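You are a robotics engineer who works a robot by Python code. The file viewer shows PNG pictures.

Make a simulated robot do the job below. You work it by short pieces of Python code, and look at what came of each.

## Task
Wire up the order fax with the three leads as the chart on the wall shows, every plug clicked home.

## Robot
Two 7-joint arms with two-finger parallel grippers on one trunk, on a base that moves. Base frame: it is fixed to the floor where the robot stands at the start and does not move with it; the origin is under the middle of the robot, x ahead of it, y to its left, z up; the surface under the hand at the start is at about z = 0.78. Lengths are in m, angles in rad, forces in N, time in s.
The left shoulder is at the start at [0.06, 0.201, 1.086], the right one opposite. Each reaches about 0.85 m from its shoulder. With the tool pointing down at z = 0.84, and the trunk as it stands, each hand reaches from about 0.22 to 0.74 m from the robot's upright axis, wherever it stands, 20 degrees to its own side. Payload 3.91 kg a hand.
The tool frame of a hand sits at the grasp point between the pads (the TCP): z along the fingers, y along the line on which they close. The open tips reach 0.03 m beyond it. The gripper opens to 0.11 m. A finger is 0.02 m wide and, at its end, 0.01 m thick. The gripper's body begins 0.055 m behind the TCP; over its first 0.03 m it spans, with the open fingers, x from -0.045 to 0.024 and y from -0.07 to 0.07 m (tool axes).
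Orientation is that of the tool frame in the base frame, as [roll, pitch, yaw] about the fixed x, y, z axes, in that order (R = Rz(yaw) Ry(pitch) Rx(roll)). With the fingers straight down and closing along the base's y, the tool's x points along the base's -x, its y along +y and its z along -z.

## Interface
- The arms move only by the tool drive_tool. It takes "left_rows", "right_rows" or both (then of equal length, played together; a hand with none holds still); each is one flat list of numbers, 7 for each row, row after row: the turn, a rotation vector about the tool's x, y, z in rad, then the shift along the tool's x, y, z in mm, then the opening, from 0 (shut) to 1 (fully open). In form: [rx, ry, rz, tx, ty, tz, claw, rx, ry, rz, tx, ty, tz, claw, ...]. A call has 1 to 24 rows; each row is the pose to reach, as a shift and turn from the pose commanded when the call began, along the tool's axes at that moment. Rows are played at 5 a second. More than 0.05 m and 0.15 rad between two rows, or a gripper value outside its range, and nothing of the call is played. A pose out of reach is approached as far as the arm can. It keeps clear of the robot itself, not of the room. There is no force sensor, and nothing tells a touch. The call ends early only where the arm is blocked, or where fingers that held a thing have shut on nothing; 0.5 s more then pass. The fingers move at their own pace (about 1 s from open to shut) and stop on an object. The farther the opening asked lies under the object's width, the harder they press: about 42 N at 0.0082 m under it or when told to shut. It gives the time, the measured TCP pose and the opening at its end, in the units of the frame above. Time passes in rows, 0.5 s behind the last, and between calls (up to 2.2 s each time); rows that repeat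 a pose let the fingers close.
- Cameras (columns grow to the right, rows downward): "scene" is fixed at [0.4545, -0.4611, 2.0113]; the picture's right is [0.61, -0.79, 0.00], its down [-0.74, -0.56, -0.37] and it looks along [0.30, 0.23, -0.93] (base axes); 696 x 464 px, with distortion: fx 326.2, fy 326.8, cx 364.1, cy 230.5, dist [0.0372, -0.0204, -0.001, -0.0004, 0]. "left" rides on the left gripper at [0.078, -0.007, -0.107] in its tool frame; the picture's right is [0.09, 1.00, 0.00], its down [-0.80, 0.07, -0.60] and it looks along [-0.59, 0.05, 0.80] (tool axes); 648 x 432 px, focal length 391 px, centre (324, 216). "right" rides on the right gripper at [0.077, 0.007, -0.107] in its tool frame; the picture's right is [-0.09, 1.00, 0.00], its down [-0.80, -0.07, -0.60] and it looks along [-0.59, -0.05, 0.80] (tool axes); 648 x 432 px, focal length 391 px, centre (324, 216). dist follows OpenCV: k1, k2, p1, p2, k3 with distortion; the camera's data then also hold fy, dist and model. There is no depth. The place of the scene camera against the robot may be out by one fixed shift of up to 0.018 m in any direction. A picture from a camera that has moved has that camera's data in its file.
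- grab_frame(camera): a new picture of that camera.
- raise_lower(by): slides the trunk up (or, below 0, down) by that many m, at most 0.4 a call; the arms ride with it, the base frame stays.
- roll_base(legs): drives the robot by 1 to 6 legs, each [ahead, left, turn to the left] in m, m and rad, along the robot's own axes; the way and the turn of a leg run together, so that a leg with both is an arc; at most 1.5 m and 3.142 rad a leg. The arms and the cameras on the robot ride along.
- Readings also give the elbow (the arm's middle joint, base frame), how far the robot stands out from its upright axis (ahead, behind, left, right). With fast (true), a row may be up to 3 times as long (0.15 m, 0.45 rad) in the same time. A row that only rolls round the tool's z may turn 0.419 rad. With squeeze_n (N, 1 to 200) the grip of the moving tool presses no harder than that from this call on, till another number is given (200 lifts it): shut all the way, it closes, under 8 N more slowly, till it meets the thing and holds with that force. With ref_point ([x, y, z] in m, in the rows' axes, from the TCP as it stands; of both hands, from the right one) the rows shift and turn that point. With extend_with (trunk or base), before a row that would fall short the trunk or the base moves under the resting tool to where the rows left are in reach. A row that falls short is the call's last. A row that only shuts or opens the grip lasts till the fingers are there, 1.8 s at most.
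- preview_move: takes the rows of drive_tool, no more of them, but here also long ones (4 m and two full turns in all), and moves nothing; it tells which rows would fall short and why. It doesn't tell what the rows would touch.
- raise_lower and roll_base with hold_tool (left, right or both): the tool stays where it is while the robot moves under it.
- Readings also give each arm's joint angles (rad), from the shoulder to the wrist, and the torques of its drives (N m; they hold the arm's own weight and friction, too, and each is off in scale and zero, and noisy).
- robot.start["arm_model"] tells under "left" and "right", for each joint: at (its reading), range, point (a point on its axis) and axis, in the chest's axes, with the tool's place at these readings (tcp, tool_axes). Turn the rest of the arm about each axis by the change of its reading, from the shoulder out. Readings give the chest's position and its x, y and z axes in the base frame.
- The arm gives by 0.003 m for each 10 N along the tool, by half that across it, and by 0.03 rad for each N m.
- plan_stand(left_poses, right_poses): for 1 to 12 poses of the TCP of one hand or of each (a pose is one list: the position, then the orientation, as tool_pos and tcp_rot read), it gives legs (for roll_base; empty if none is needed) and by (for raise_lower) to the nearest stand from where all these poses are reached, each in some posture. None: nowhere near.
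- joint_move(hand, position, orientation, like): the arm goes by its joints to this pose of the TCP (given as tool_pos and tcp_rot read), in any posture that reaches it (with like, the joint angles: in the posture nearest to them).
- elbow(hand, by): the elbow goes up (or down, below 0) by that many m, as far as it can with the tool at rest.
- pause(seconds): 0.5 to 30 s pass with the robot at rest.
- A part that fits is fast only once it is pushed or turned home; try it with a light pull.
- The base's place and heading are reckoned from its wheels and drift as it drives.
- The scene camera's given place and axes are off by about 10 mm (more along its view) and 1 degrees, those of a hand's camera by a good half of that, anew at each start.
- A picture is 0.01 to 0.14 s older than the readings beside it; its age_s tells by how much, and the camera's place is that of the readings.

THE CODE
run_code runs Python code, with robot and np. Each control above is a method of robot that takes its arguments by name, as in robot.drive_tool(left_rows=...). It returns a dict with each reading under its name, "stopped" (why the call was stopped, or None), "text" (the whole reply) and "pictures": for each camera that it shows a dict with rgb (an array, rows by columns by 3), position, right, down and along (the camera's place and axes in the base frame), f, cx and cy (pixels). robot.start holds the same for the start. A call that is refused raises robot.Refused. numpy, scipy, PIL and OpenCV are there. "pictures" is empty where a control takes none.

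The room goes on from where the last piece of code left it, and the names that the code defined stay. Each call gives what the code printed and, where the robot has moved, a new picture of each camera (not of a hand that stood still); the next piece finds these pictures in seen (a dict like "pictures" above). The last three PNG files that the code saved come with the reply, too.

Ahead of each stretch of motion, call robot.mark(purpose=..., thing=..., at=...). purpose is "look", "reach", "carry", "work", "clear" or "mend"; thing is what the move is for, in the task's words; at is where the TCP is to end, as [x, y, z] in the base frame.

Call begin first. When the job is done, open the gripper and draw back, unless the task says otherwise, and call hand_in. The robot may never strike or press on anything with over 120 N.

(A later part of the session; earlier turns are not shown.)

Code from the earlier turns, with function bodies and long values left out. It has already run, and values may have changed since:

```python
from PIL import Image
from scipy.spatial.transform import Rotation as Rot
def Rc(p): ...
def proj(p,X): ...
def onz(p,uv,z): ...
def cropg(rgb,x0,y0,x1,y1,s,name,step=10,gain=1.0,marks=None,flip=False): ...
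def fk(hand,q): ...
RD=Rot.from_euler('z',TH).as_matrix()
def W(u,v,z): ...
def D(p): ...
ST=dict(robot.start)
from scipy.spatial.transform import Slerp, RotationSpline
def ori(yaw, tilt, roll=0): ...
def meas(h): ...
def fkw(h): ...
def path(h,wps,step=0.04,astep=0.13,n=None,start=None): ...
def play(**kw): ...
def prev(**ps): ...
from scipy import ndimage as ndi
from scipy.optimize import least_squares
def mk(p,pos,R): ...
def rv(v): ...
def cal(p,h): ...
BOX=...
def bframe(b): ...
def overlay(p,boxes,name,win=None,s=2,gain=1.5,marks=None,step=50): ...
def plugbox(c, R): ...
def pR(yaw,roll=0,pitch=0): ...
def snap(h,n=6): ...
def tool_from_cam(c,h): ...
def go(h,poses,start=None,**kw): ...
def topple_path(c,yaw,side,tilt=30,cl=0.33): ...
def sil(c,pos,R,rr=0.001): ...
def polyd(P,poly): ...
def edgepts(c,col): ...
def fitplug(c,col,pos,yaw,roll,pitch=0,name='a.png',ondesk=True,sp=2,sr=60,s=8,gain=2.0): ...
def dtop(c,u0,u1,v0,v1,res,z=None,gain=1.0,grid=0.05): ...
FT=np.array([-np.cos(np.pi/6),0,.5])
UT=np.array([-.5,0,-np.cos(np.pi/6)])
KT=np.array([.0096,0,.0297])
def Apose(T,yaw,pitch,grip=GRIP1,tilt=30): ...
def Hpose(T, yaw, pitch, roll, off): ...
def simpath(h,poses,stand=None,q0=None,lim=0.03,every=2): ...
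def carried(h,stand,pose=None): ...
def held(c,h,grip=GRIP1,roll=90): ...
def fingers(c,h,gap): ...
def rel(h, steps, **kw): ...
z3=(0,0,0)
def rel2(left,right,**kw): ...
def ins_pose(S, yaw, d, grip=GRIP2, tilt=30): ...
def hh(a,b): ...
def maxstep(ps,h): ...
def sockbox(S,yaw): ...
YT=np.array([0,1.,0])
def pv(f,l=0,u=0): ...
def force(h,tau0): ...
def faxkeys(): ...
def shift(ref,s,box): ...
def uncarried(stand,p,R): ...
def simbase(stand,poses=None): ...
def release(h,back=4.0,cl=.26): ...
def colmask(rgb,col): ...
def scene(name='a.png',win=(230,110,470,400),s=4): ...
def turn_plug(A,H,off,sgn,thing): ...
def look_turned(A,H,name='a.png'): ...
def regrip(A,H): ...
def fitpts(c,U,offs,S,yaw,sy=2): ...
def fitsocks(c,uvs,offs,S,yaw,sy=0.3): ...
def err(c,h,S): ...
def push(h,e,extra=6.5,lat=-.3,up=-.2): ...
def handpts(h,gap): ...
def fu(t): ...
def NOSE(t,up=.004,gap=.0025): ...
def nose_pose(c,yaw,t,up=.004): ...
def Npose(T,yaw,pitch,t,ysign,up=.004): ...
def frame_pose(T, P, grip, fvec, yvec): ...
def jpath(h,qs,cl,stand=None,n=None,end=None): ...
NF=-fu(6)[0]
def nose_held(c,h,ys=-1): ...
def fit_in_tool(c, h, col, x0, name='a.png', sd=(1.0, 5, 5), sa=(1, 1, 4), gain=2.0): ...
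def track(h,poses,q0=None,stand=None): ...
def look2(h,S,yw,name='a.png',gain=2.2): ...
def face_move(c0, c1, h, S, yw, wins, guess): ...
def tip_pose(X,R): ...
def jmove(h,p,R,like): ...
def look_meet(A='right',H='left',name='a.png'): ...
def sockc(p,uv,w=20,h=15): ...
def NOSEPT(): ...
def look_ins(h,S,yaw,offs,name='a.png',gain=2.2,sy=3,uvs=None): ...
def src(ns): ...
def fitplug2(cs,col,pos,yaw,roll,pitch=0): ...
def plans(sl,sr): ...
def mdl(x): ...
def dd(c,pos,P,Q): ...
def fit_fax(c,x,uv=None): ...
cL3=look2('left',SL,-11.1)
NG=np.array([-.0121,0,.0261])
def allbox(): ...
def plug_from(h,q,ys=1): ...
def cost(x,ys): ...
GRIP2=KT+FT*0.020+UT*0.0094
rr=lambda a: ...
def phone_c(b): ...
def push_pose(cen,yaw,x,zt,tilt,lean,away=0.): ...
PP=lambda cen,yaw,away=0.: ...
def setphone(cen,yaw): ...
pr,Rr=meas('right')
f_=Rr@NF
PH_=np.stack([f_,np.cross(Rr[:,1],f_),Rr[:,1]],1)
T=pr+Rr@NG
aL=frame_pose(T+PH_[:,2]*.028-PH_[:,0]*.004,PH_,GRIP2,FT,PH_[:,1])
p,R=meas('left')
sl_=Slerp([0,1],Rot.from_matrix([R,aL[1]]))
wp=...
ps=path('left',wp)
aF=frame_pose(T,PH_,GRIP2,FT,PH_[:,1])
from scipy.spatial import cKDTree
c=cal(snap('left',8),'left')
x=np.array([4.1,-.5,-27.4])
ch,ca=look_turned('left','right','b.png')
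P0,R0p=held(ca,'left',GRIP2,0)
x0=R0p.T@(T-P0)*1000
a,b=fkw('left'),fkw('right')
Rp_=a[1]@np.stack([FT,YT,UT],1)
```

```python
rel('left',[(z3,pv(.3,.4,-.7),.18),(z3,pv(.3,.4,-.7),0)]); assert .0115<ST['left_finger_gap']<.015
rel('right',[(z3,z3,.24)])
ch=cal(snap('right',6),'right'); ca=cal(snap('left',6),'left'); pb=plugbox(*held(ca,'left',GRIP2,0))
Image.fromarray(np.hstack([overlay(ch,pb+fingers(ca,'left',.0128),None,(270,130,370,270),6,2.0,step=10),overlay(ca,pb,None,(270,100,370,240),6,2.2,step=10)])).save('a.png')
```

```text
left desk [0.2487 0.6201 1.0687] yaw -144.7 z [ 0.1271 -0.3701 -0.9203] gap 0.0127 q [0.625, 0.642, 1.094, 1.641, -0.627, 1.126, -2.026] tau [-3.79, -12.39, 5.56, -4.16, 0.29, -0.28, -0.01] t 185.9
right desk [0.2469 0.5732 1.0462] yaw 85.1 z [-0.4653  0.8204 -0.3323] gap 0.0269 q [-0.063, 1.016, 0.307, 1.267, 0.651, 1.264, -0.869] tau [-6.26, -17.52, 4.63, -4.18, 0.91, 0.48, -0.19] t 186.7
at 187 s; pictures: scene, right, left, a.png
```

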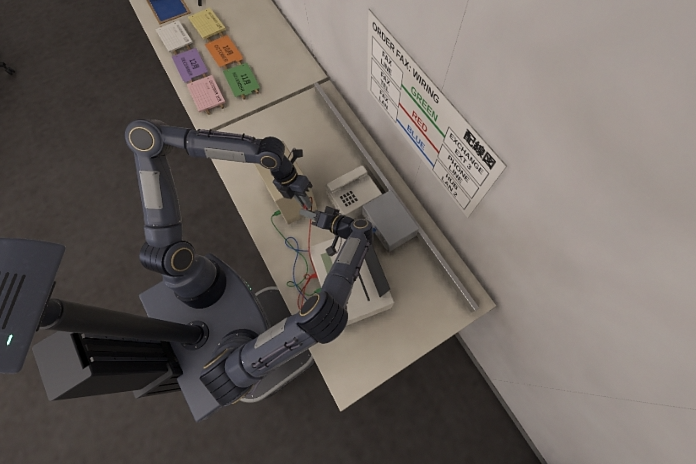

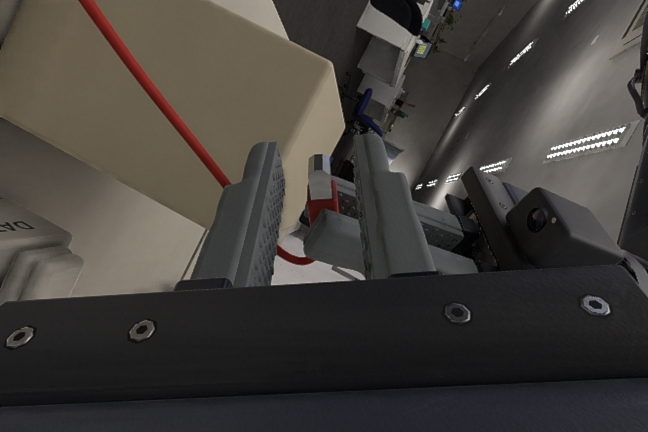

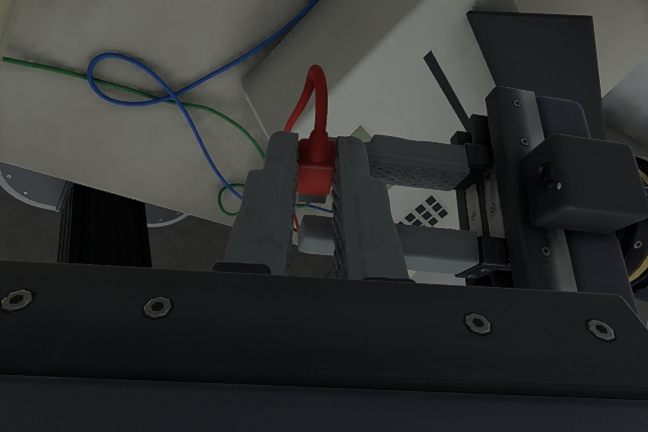

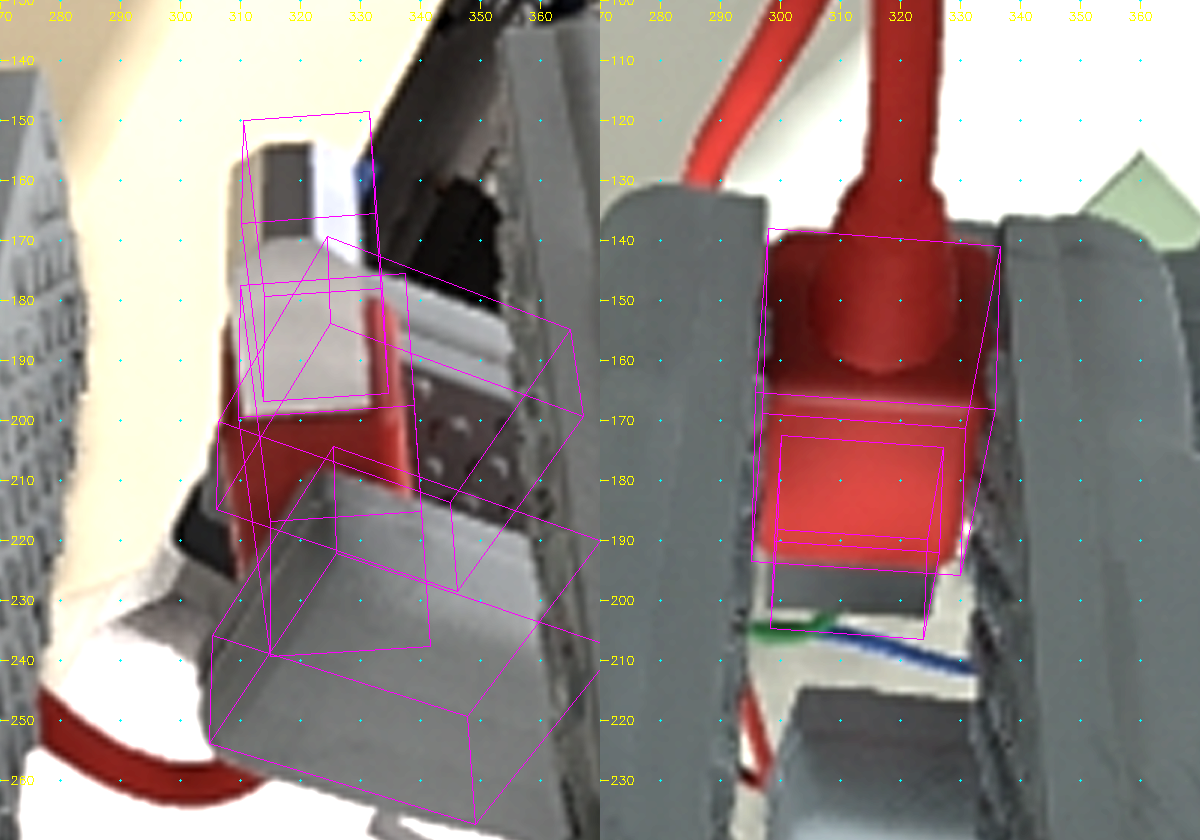

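```python
SP=W(.3715,.638,.8207); pi_,Ri=ins_pose(SP-RD[:,1]*.005,0,.022)
p,R=meas('left'); pr,Rr=meas('right'); sl_=Slerp([0,1],Rot.from_matrix([R,Ri]))
wl=[(W(.265,.615,1.03),sl_(.6).as_matrix(),0),(W(.285,.618,.95),sl_(.97).as_matrix(),0),(W(.298,.626,.88),Ri,0),(pi_,Ri,0)]
psl=[(p,R,0)]*2+path('left',wl,astep=.14,n=24); n=len(psl)
Rrest=ori(25,30); psr=path('right',[(pr-Rr[:,2]*.06,Rr,.3),(W(.16,.26,1.10),Rrest,.6)],n=14); psr+=[psr[-1]]*(n-14)
print(maxstep(psl,'left'),maxstep(psr,'right'))
q=simpath('left',psl,every=2,lim=.03); simpath('right',psr[:14],every=3); print([float(round(hh(a,b),3)) for a,b in zip(psl,psr)])
simpath('left',[(*ins_pose(SP,0,d),0) for d in (.003,-.012,-.03,-.055)],q0=q,every=1);
```

```text
(np.float64(0.02929447167576274), 0.1336043575021878) (np.float64(0.028565521674568127), 0.12433063847359532)
1 [0.248 0.62  1.069] {} [ 0.62  0.65  1.09  1.63 -0.63  1.13 -2.02] 0.0
3 [0.251 0.619 1.064] {} [ 0.63  0.62  1.06  1.67 -0.61  1.03 -1.85] 0.0
5 [0.253 0.619 1.058] {} [ 0.63  0.59  1.01  1.72 -0.59  0.92 -1.67] 0.0
7 [0.255 0.618 1.052] {} [ 0.61  0.55  0.95  1.77 -0.58  0.81 -1.46] 0.0
9 [0.258 0.617 1.046] {} [ 0.57  0.51  0.87  1.82 -0.58  0.69 -1.22] 0.0
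11 [0.261 0.616 1.039] {} [ 0.48  0.46  0.74  1.87 -0.61  0.57 -0.92] 0.0
13 [0.264 0.615 1.032] {} [ 0.33  0.43  0.58  1.91 -0.67  0.48 -0.57] 0.0
15 [0.269 0.616 1.014] {} [ 0.14  0.44  0.35  1.94 -0.79  0.38 -0.16] 0.0
17 [0.275 0.616 0.992] {'cam-exch': 0.0247} [-0.09  0.48  0.09  1.96 -0.92  0.3   0.26] 0.0
19 [0.28  0.617 0.971] {'body-exch': 0.0248} [-0.29  0.55 -0.15  1.95 -0.98  0.24  0.62] 0.0
21 [0.285 0.618 0.948] {'body-exch': 0.0272} [-0.44  0.64 -0.33  1.93 -0.96  0.2   0.88] 0.0
23 [0.295 0.624 0.896] {'body-exch': 0.0239} [-0.52  0.84 -0.51  1.89 -0.92  0.02  0.99] 0.0
25 [0.308 0.633 0.841] {'body-exch': 0.016, 'fore-exch': 0.0253} [-0.51  1.03 -0.61  1.82 -0.85 -0.13  1.01] 0.0
2 [0.267 0.505 1.069] {} [ 0.02  0.89  0.26  1.28  0.6   1.34 -0.85] 0.0
5 [0.237 0.436 1.077] {} [ 0.03  0.55  0.17  1.62  0.51  1.09 -0.83] 0.0
8 [0.205 0.362 1.087] {} [-0.01  0.23  0.07  1.89  0.32  0.87 -0.7 ] 0.0
11 [0.176 0.298 1.095] {} [-0.02 -0.03  0.04  2.08  0.    0.71 -0.44] 0.0
13 [0.16 0.26 1.1 ] {} [ 0.03 -0.16  0.09  2.18 -0.23  0.65 -0.25] 0.0
[0.019, 0.042, 0.062, 0.084, 0.107, 0.132, 0.155, 0.178, 0.198, 0.216, 0.232, 0.249, 0.265, 0.277, 0.272, 0.268, 0.267, 0.266, 0.264, 0.263, 0.263, 0.262, 0.267, 0.278, 0.291, 0.307]
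0 [0.327 0.638 0.841] {'finger-phone': 0.0202, 'body-exch': 0.011, 'fore-exch': 0.0205} [-0.43  1.02 -0.52  1.75 -0.9  -0.06  0.99] 0.0
1 [0.342 0.638 0.841] {'finger-phone': 0.0052, 'body-exch': 0.011, 'fore-exch': 0.0205} [-0.36  1.01 -0.44  1.69 -0.92  0.01  0.97] 0.0
2 [0.36  0.638 0.841] {'finger-phone': -0.0128, 'body-exch': 0.011, 'body-handset': 0.0224, 'fore-exch': 0.0205} [-0.29  1.02 -0.35  1.61 -0.93  0.08  0.93] 0.0
3 [0.385 0.638 0.841] {'finger-phone': -0.0378, 'body-exch': 0.011, 'body-phone': 0.0251, 'body-handset': 0.0039, 'fore-exch': 0.0205} [-0.2   1.04 -0.23  1.5  -0.91  0.18  0.85] 0.0
at 187 s; pictures: none, as the robot has not moved
```

```python
Q=track('left',psl+[(*ins_pose(SP,0,d),0) for d in (.003,-.012,-.03,-.055)])
def smin(q):
    p_,R_,pts,ax=fk('left',q); return np.linalg.svd(np.c_[np.cross(ax,p_-pts)/.3,ax])[1][-1]
print([float(round(smin(q),2)) for q in Q]); print(np.abs(np.diff(Q,axis=0)).max())
psr=path('right',[(pr-Rr[:,2]*.06,Rr,.3),(W(.20,.25,1.10),ori(40,35),.6)],n=14); psr+=[psr[-1]]*(n-14)
prev(left=psl,right=psr)
robot.mark(purpose='carry',thing='red plug to PHONE LINE',at=pi_.tolist())
play(left=psl[:22],right=psr[:22])
c=cal(snap('left',8),'left'); B=allbox(); overlay(c,[bframe(B[k]) for k in('phone','exch','hub')]+sockbox(SP,0),'a.png',None,2,1.8)
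```

```text
[0.41, 0.41, 0.42, 0.42, 0.42, 0.42, 0.42, 0.41, 0.38, 0.35, 0.32, 0.29, 0.27, 0.24, 0.22, 0.2, 0.18, 0.16, 0.15, 0.15, 0.15, 0.16, 0.15, 0.16, 0.17, 0.19, 0.17, 0.17, 0.17, 0.19]
0.21521480347279612
every row is in reach
left desk [0.2831 0.6174 0.9491] yaw -5.2 z [ 0.5085 -0.0217 -0.8608] gap 0.0127 q [-0.426, 0.634, -0.311, 1.936, -0.997, 0.206, 0.904] tau [-4.5, -10.25, 1.23, -4.69, -0.18, -0.46, 0.08] t 192.1
right desk [0.1994 0.2514 1.0974] yaw 40.1 z [ 0.4406  0.37   -0.8179] gap 0.0662 q [0.145, -0.047, 0.04, 2.065, 0.148, 0.653, -0.927] tau [-2.36, -6.19, 2.56, -5.65, 0.22, -0.46, -0.17] t 192.1
at 192 s; pictures: scene, right, left, a.png
```

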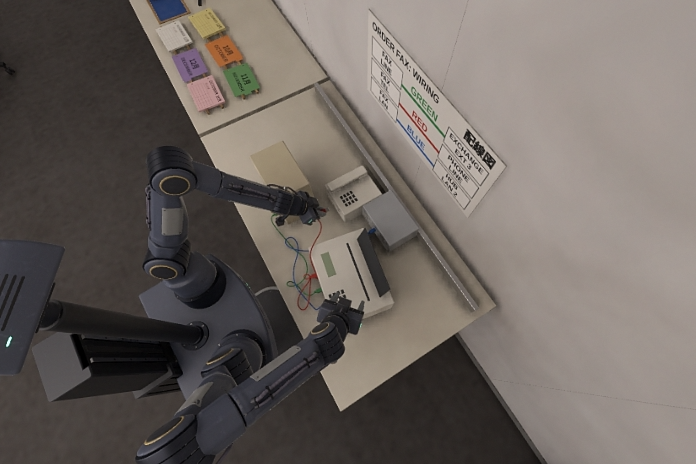

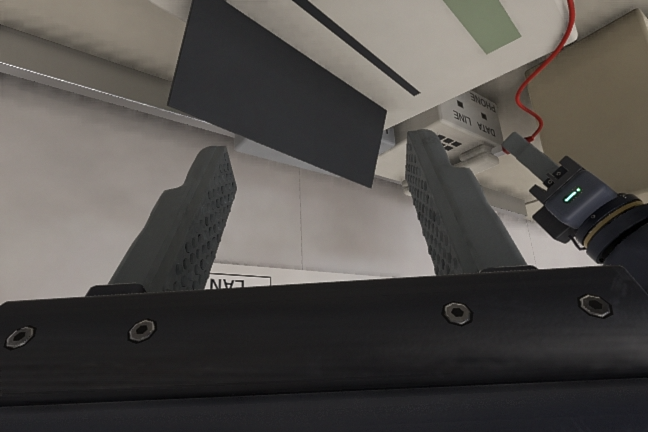

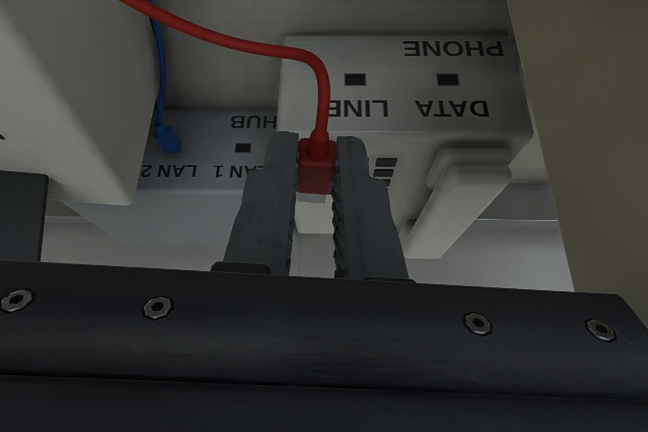

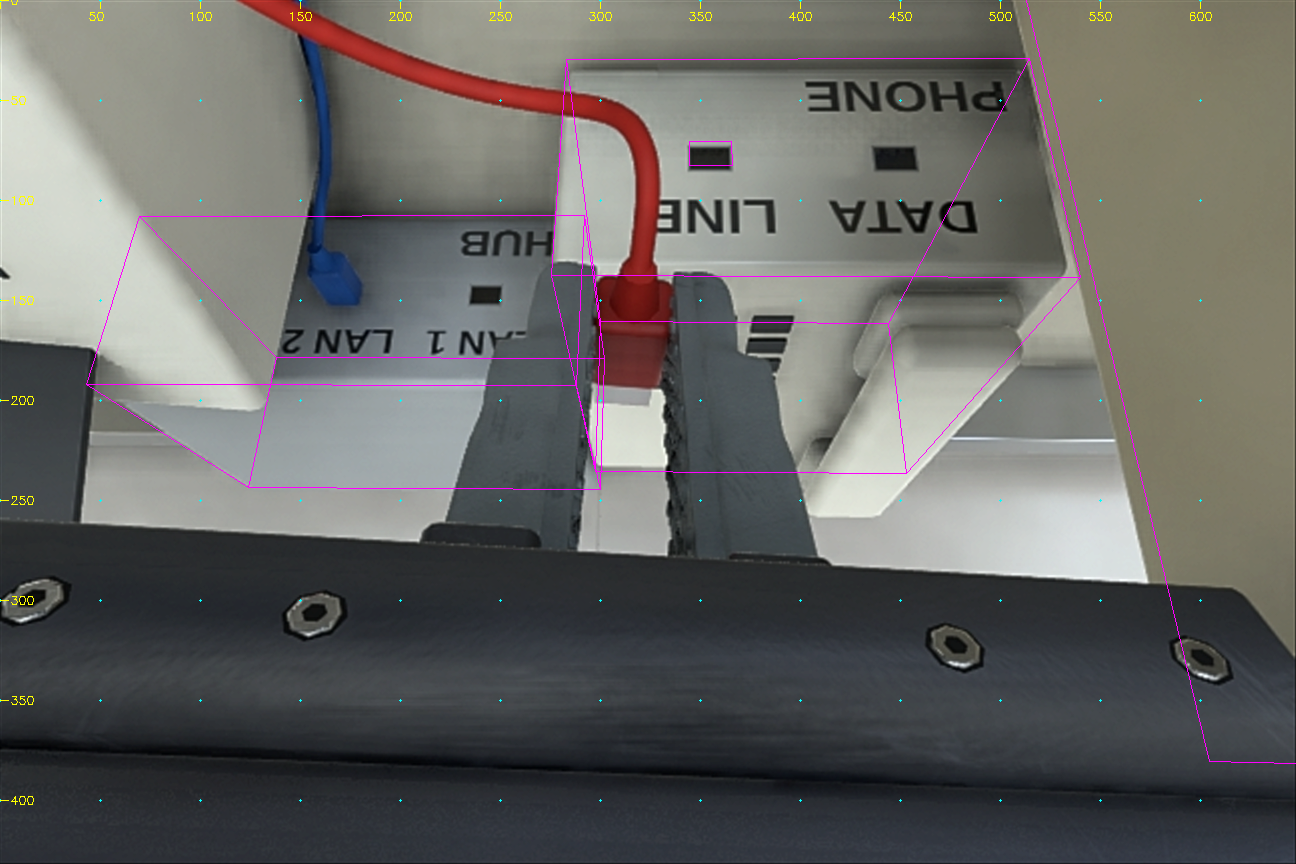

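```python
SP,ywP=fitsocks(c,[(354.5,79),(447.5,79)],[0,1],SP,0,1.0)
pi_,Ri=ins_pose(SP,0,.022)
ps=path('left',[(W(.300,.629,.885),Ri,0),(pi_,Ri,0)],step=.022); simpath('left',ps,every=2)
go('left',ps)
cS,SP,ywP,e=look_ins('left',SP,ywP,[0,1],sy=1.0); print(e)
overlay(cS,sockbox(SP,ywP),'b.png',None,2,1.8);
```

```text
[([354.65, 79.07], 224), ([447.41, 79.17], 226)]
socket [0.3734 0.6378 0.8213] yaw,roll [-0.2055  0.0093] res [-0.   0.   0.  -0.  -0.2  0. ]
1 [0.292 0.623 0.916] {'body-exch': 0.0234} [-0.47  0.76 -0.43  1.9  -1.    0.1   0.99] 0.0
3 [0.302 0.631 0.875] {'body-exch': 0.018} [-0.5   0.91 -0.54  1.85 -0.95 -0.03  1.04] 0.0
5 [0.31  0.638 0.842] {'body-exch': 0.0112, 'fore-exch': 0.0208} [-0.49  1.03 -0.6   1.81 -0.91 -0.13  1.04] 0.0
left desk [0.3113 0.6379 0.8425] yaw 0.4 z [ 0.4995 -0.0034 -0.8663] gap 0.0127 q [-0.515, 1.031, -0.63, 1.82, -0.977, -0.15, 1.14] tau [-4.62, -13.21, -0.46, -3.27, -0.05, -0.19, -0.01] t 193.8
[([310.03, 217.4], 484), ([431.41, 226.61], 435)]
socket [0.3721 0.6388 0.8222] yaw,roll [-0.2106  0.0005] res [-0.  0.  0. -0. -0.  0.]
socket from nose tip (fwd,left,up) mm [20.86  0.32  0.79] plug rpy [-0.5 -0.1  0.3]
[20.865  0.318  0.791]
at 194 s; pictures: scene, left, a.png, b.png
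```

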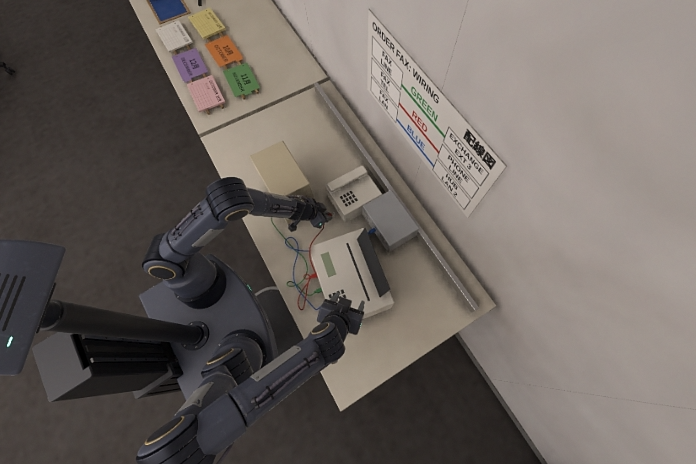

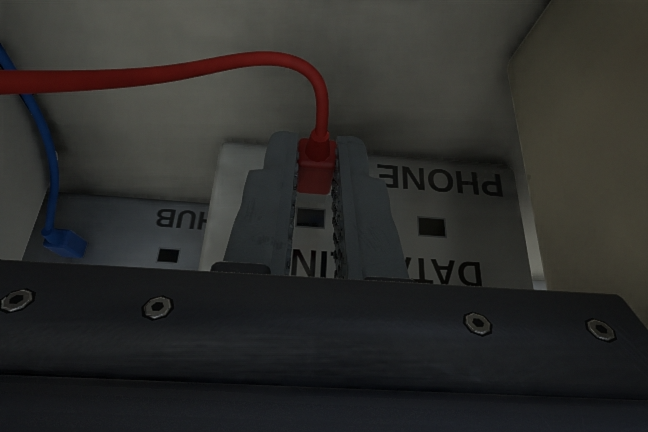

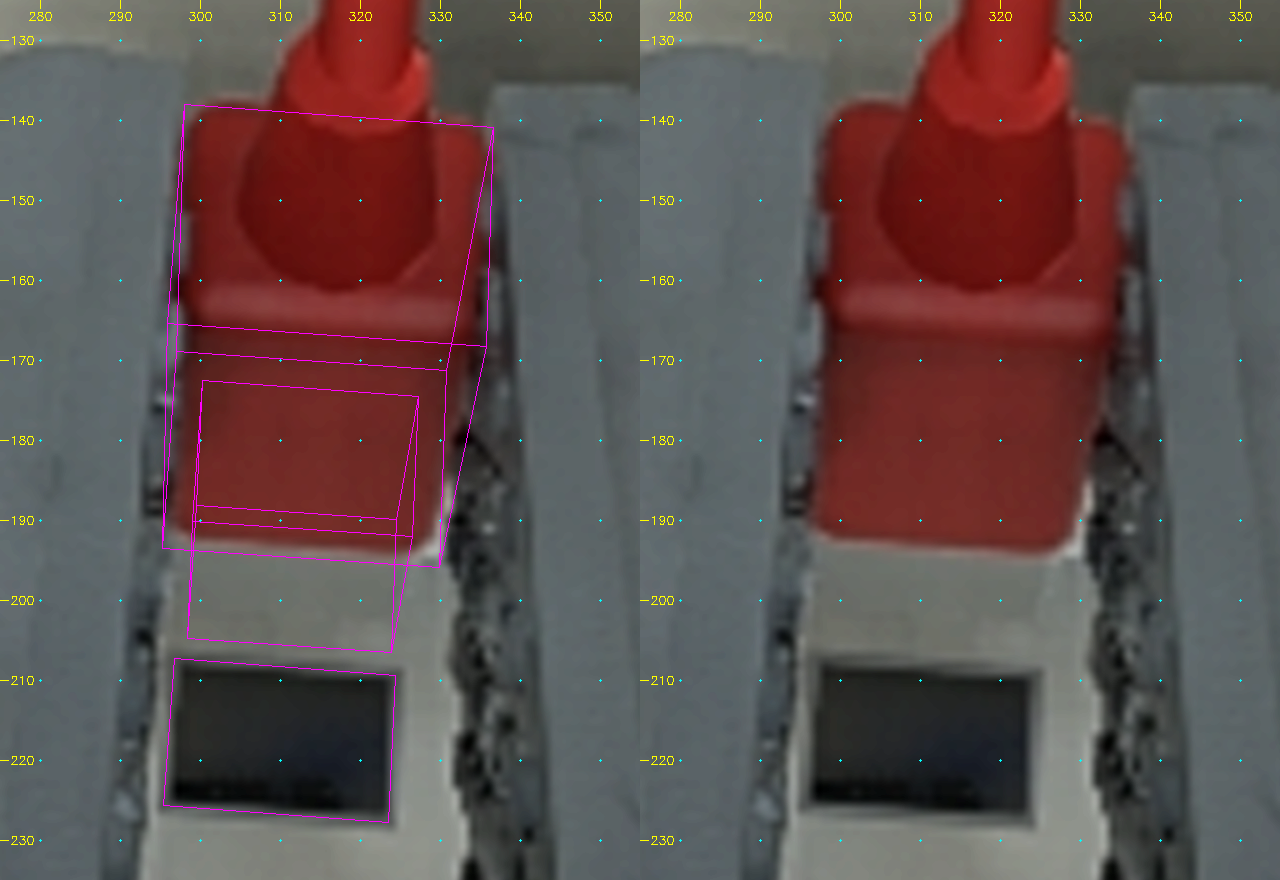

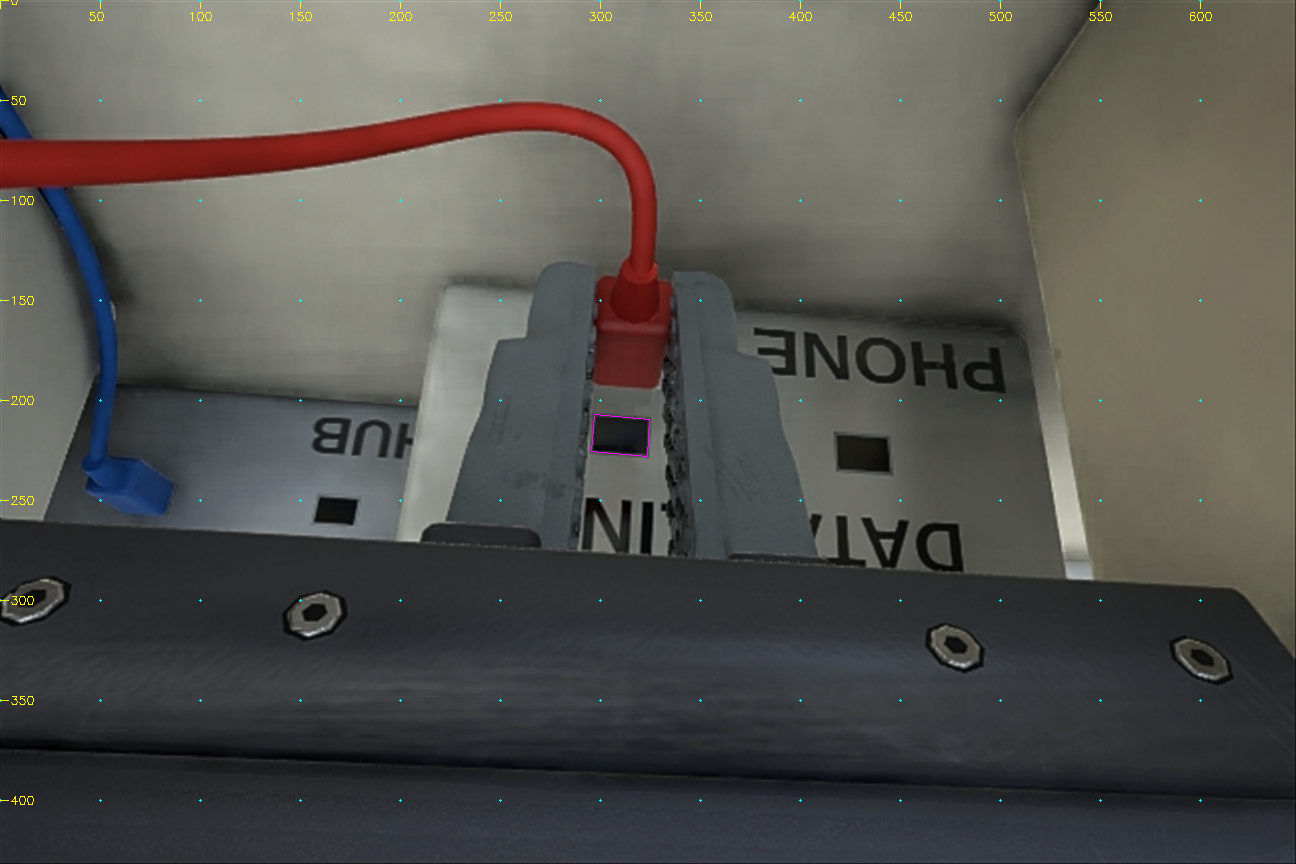

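```python
GRIP2=KT+FT*0.020+UT*0.0092; e0=err(cS,'left',SP)
rel('left',[(z3,pv((e0[0]-3)*a,(e0[1]+.2)*b,(e0[2]-.1)*b),0) for a,b in((.35,.6),(.7,1),(.92,1),(1,1))])
winsP=[(400,165,505,198),(412,212,450,240),(425,260,485,282)]
cS2=look2('left',SP,ywP); m=face_move(cS,cS2,'left',SP,ywP,winsP,[e0[0]-3,.5,1]); print(m,e0-m[:3])
```

```text
left desk [0.3296 0.6396 0.8417] yaw 0.3 z [ 0.4978 -0.0029 -0.8673] gap 0.0127 q [-0.424, 1.009, -0.52, 1.749, -1.038, -0.059, 1.136] tau [-5.34, -13.46, -0.34, -3.9, 0.04, -0.27, 0.03] t 194.8
[18.01  1.18  1.14 -0.09  0.63 -0.16] [ 2.855 -0.862 -0.149]
at 195 s; pictures: scene, left, a.png
```

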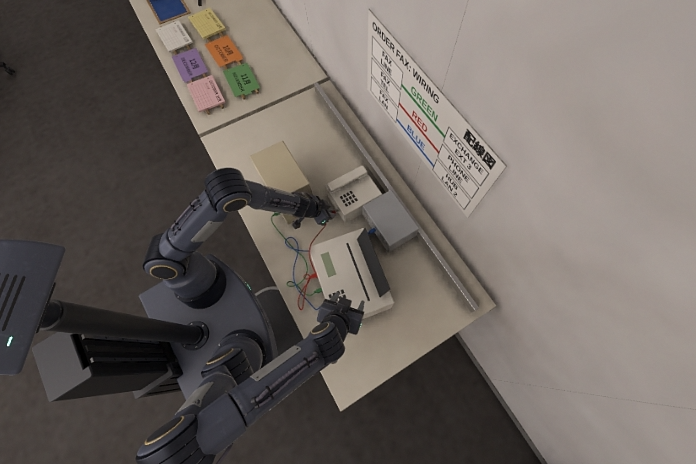

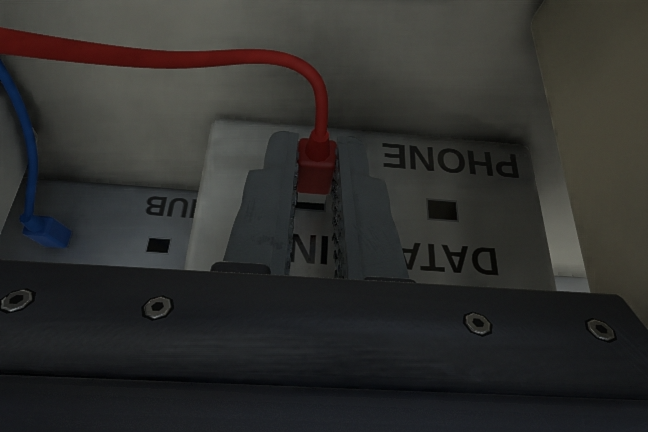

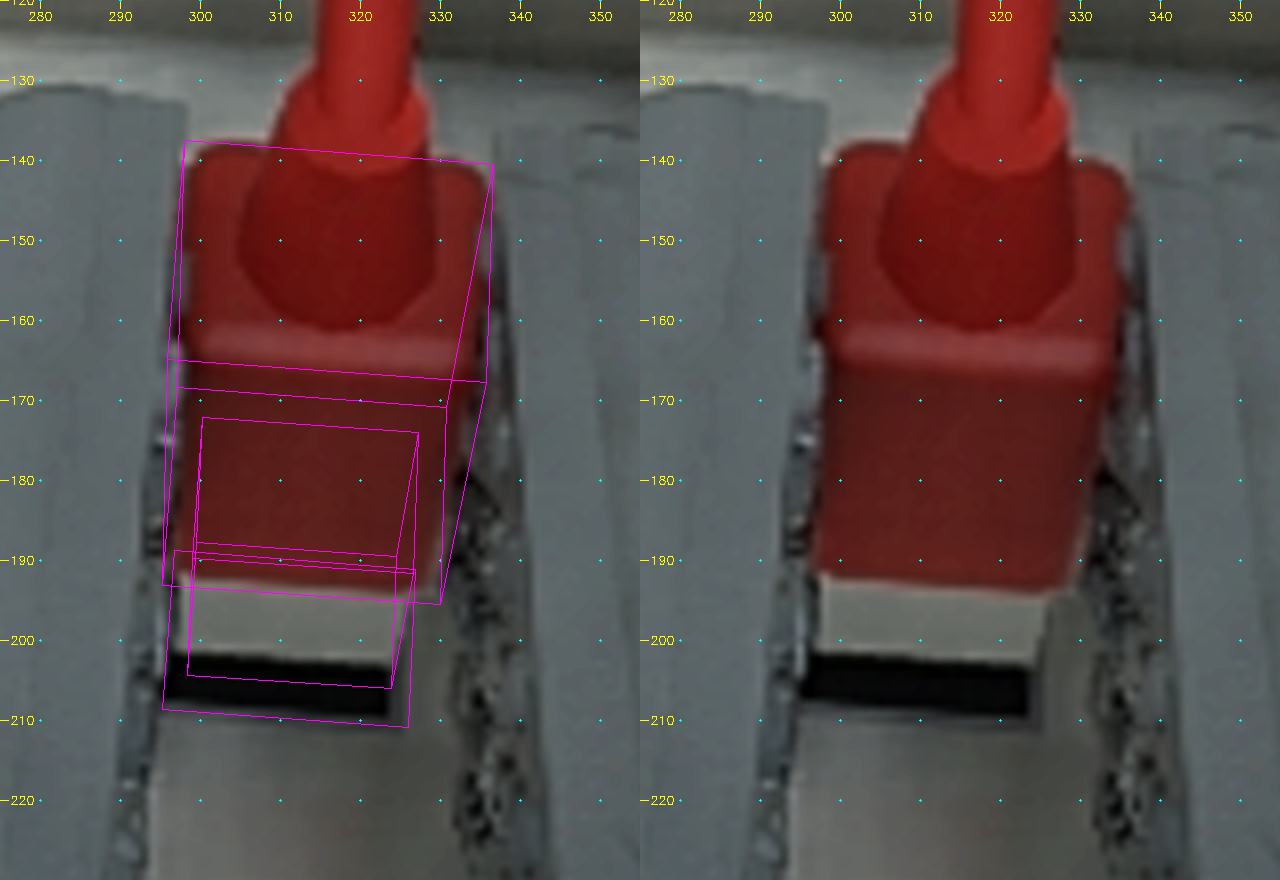

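```python
e=e0-m[:3]; tau0=np.array(ST['left_joint torques'])
robot.mark(purpose='work',thing='red plug into PHONE LINE',at=ins_pose(SP,0,-.056)[0].tolist())
rel('left',[(z3,pv(a,-.6,.05),0) for a in (1.5,4,7,11,15,19)]); print(force('left',tau0))
cS3=look2('left',SP,ywP)
def depth(c,g=8):
    uv,_=sockc(c,proj(c,held(c,'left',GRIP2,0)[0]+RD[:,1]*.06+RD[:,0]*(.014-g/1000)),26,20); P,Rp=held(c,'left',GRIP2,0); X=onz(c,uv,P[2]); d=14-(Rp.T@(X-P)*1000)[0]
    mm=face_move(cS,c,'left',SP,ywP,winsP,e0+[d,0,0]); print('by DATA socket',round(d,1),'by face',mm,'depth,left,up',np.round(mm[:3]-e0,2)); return mm
depth(cS3);
```

```text
left desk [0.3463 0.6374 0.8427] yaw 0.4 z [ 0.4986 -0.0019 -0.8668] gap 0.0127 q [-0.319, 0.993, -0.384, 1.674, -1.073, 0.045, 1.098] tau [-5.49, -13.96, 0.28, -5.43, -0.02, -0.43, 0.06] t 196.4
[ 2.8 -0.4 -0.4]
by DATA socket 8.8 by face [26.98  0.87  2.25 -0.    0.65 -4.32] depth,left,up [6.12 0.55 1.26]
at 196 s; pictures: scene, left, a.png
```

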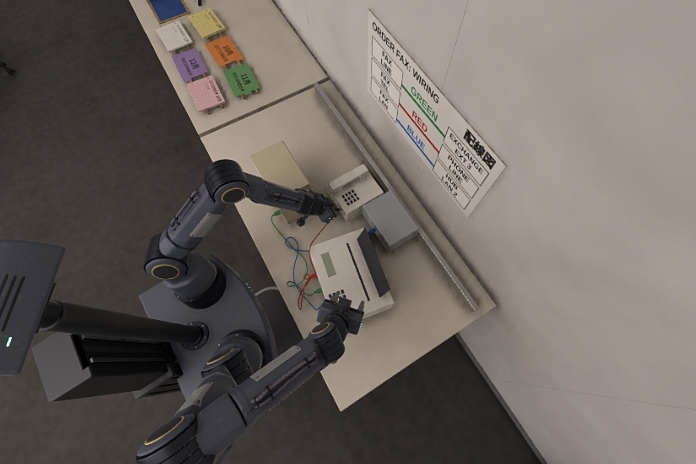

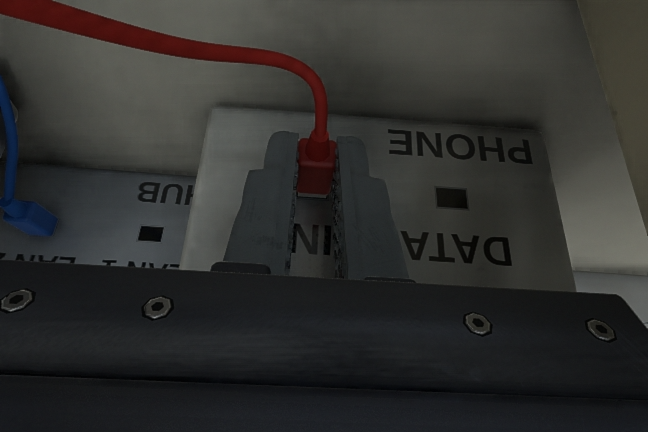

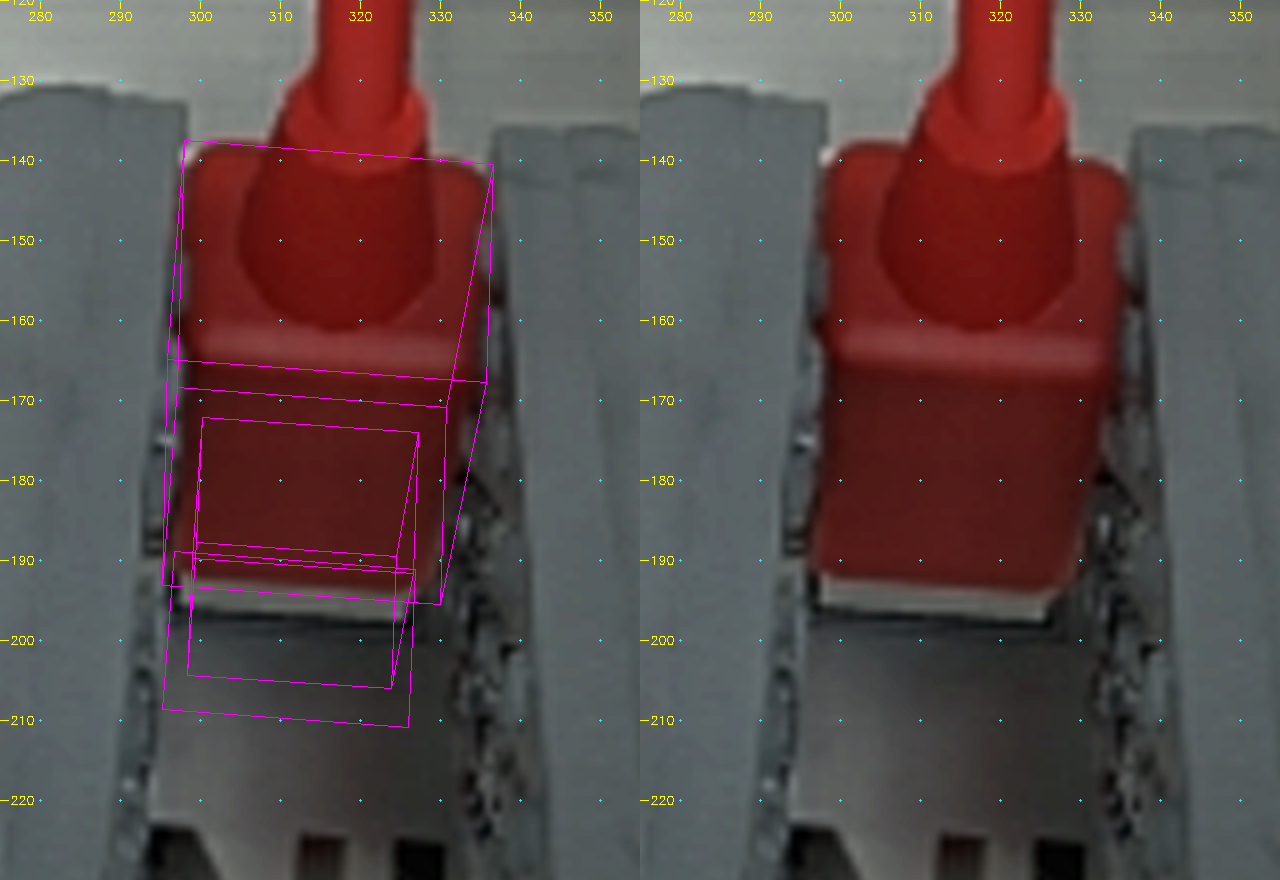

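```python
rel('left',[(z3,pv(a,a*.02,-.3),0) for a in (4,11,19,27,33,38,42)]); print(force('left',tau0))
cS4=look2('left',SP,ywP); depth(cS4,4);
sc=scene('b.png',(290,130,430,260),7)
```

```text
left desk [0.3844 0.6384 0.8427] yaw 0.3 z [ 0.4917 -0.0015 -0.8708] gap 0.0127 q [-0.14, 1.019, -0.141, 1.503, -1.04, 0.234, 0.927] tau [-5.13, -15.39, 1.23, -9.22, -0.58, -1.71, 0.03] t 198.0
[13.1 -1.  -2.2]
by DATA socket -7.6 by face [ 39.17  16.04 -12.45  16.48  43.83  20.73] depth,left,up [ 18.31  15.72 -13.44]
at 198 s; pictures: scene, left, a.png, b.png
```

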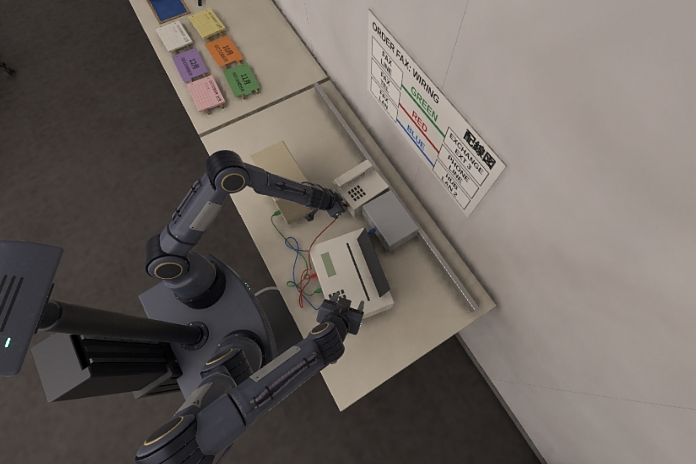

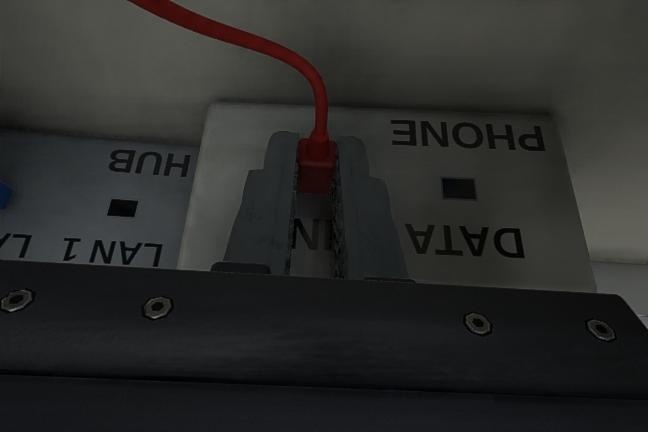

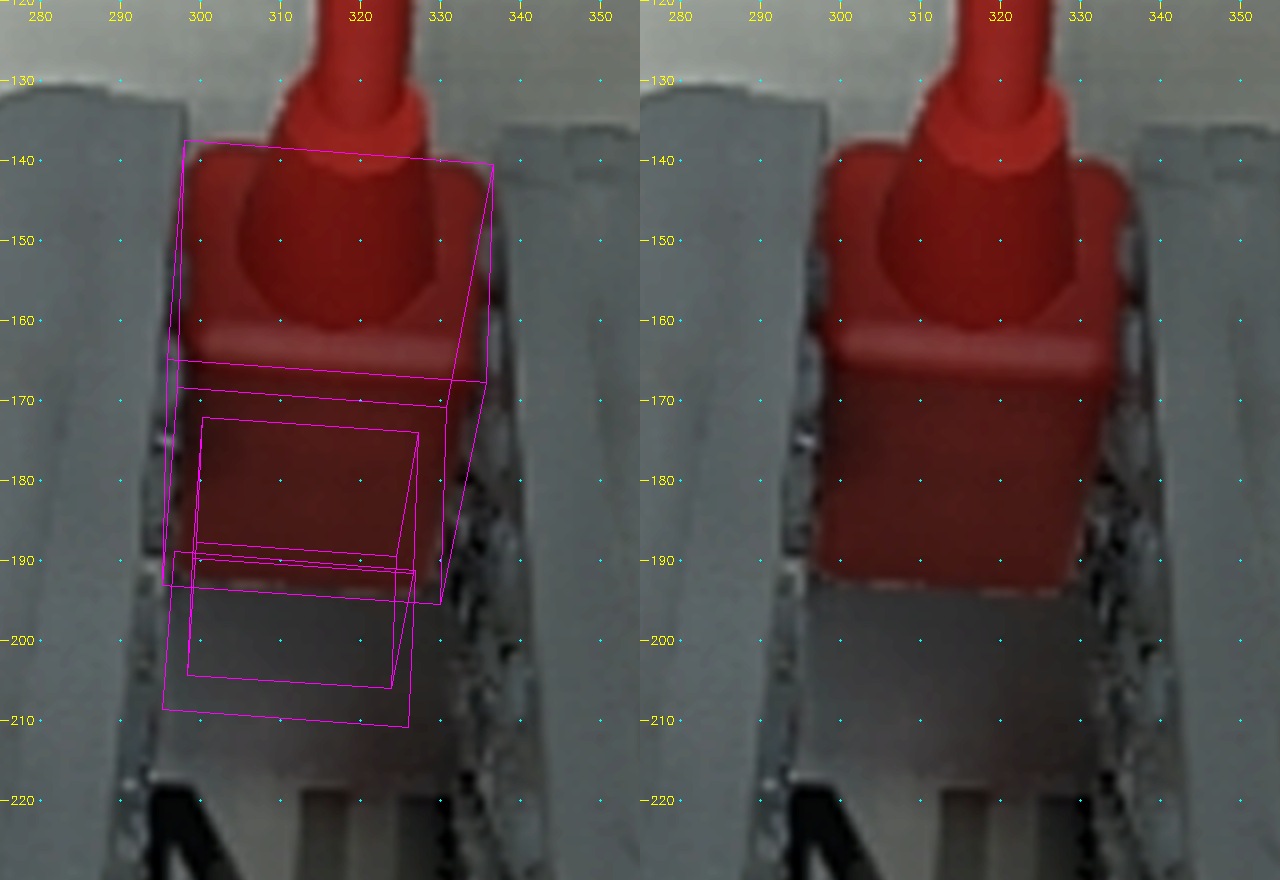

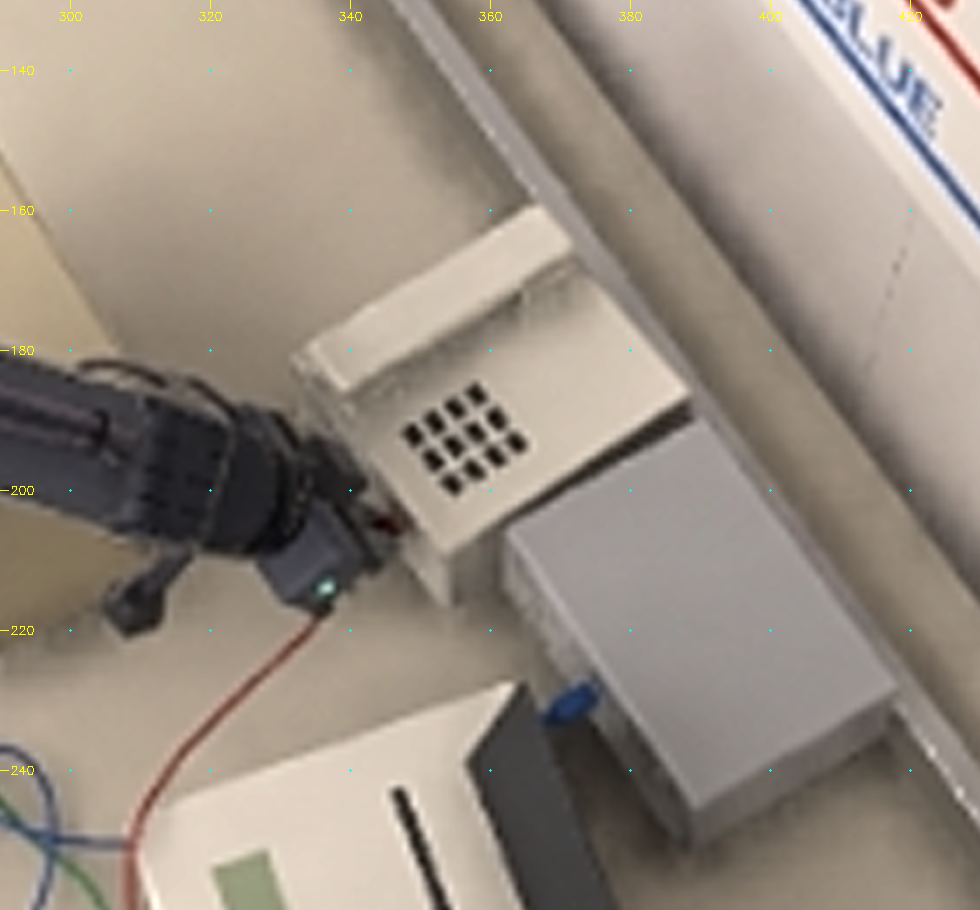

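```python
def face_move2(c0,c1,h,S,yw,wins,x):
    n=pR(yw)[:,0]; uv=np.vstack([np.stack(np.meshgrid(np.arange(a,c_),np.arange(b,d_)),-1).reshape(-1,2) for a,b,c_,d_ in wins]).astype(float)
    dr=np.c_[(uv-[324,216])/c0['f'],np.ones(len(uv))]@Rc(c0).T; X=c0['position']+dr*(((S-c0['position'])@n)/(dr@n))[:,None]; P,Rp=held(c0,h,GRIP2,0); x=np.array(x,float)
    for sg in (3,1.2):
        g=[ndi.gaussian_filter(k['rgb'].astype(float).mean(2),sg) for k in(c0,c1)]; g=[a/ndi.gaussian_filter(a,6) for a in g]; a=ndi.map_coordinates(g[0],uv.T[::-1],order=1)
        def f(x):
            Q=rv(Rp@x[3:]/200); cc=mk(c0,P+Q@(c0['position']-P)+Rp@x[:3]/1000,Q@Rc(c0)); return np.r_[ndi.map_coordinates(g[1],proj(cc,X).T[::-1],order=1,mode='nearest')-a,x[3:]*[.03,.03,.003]]
        o=least_squares(f,x,loss='soft_l1',f_scale=.05); x=o.x
    return np.round(x,2),round(float(np.std(o.fun)),3)
winsP2=winsP+[(294,248,326,270),(214,138,250,165)]
for c_,g in ((cS3,[27,.5,1.5,0,0,-4]),(cS4,[33.5,.5,1,0,1,-12])):
    mm,r_=face_move2(cS,c_,'left',SP,ywP,winsP2,g); print(mm,r_,np.round(mm[:3]-e0,2),'yaw',np.degrees(-mm[5]/200))
Image.fromarray(np.hstack([cropg(cS4['rgb'],275,170,355,260,8,None,gain=2.6),cropg(cL3['rgb'],275,170,355,260,8,None,gain=2.4)])).save('a.png')
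```

```text
[26.91  0.85  2.24  0.05  0.55 -4.4 ] 0.064 [6.05 0.53 1.25] yaw 1.2605071492878113
[ 32.41   1.     2.19   0.84   1.37 -14.51] 0.092 [11.55  0.68  1.2 ] yaw 4.156808803674123
at 198 s; pictures: a.png
```

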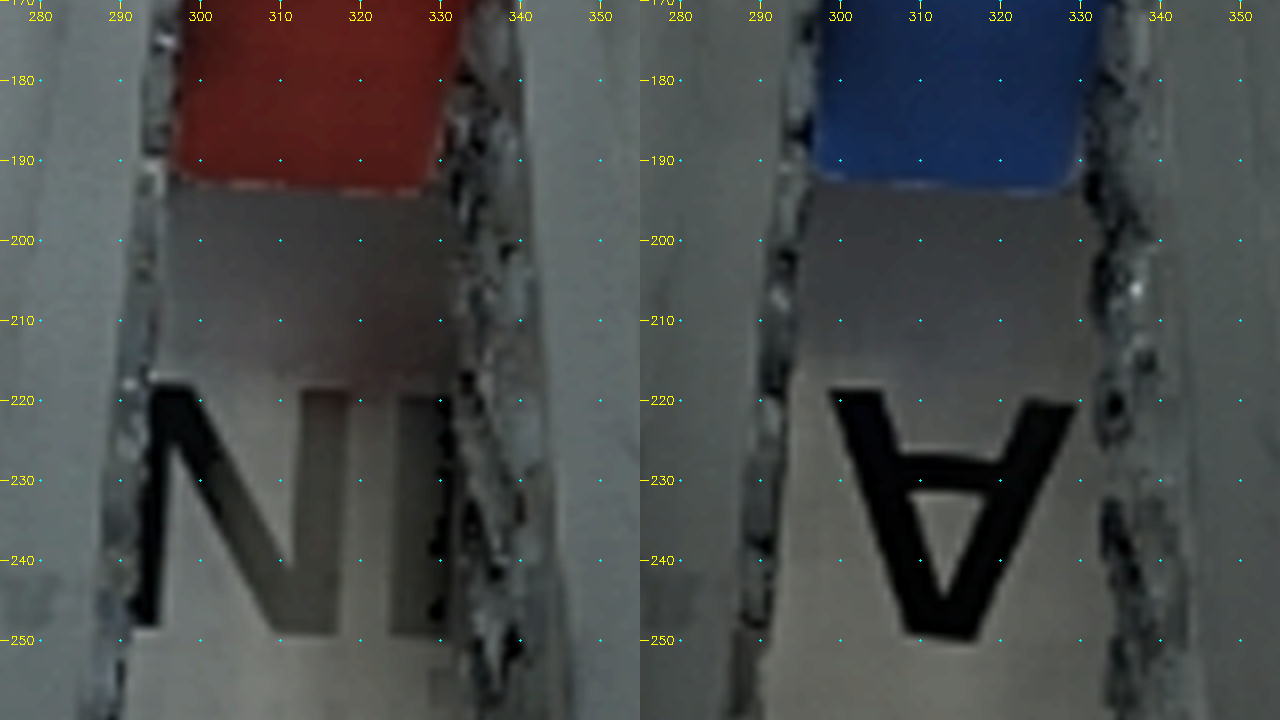

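```python
ref=(GRIP2+FT*.007).tolist()
rel('left',[(UT*np.radians(a),pv(b),0) for a,b in((1.2,.4),(2.5,.9),(3.5,1.5))],ref_point=ref); print(force('left',tau0))
cS5=look2('left',SP,ywP); mm,r_=face_move2(cS,cS5,'left',SP,ywP,winsP2,[32.8,.5,2,0,1,-3]); print(mm,r_,np.round(mm[:3]-e0,2),'yaw',np.degrees(-mm[5]/200))
```

```text
left desk [0.3845 0.6374 0.8431] yaw 4.1 z [ 0.4912  0.0362 -0.8703] gap 0.0127 q [-0.192, 1.035, -0.195, 1.496, -1.023, 0.243, 1.007] tau [-6.25, -15.71, 2.04, -10.96, -0.75, -2.34, -0.06] t 199.0
[16.8 -3.5 -2.6]
[33.32  0.65  2.15  0.93  2.33 -1.12] 0.091 [12.46  0.33  1.16] yaw 0.32085636527326106
at 199 s; pictures: scene, left, a.png
```

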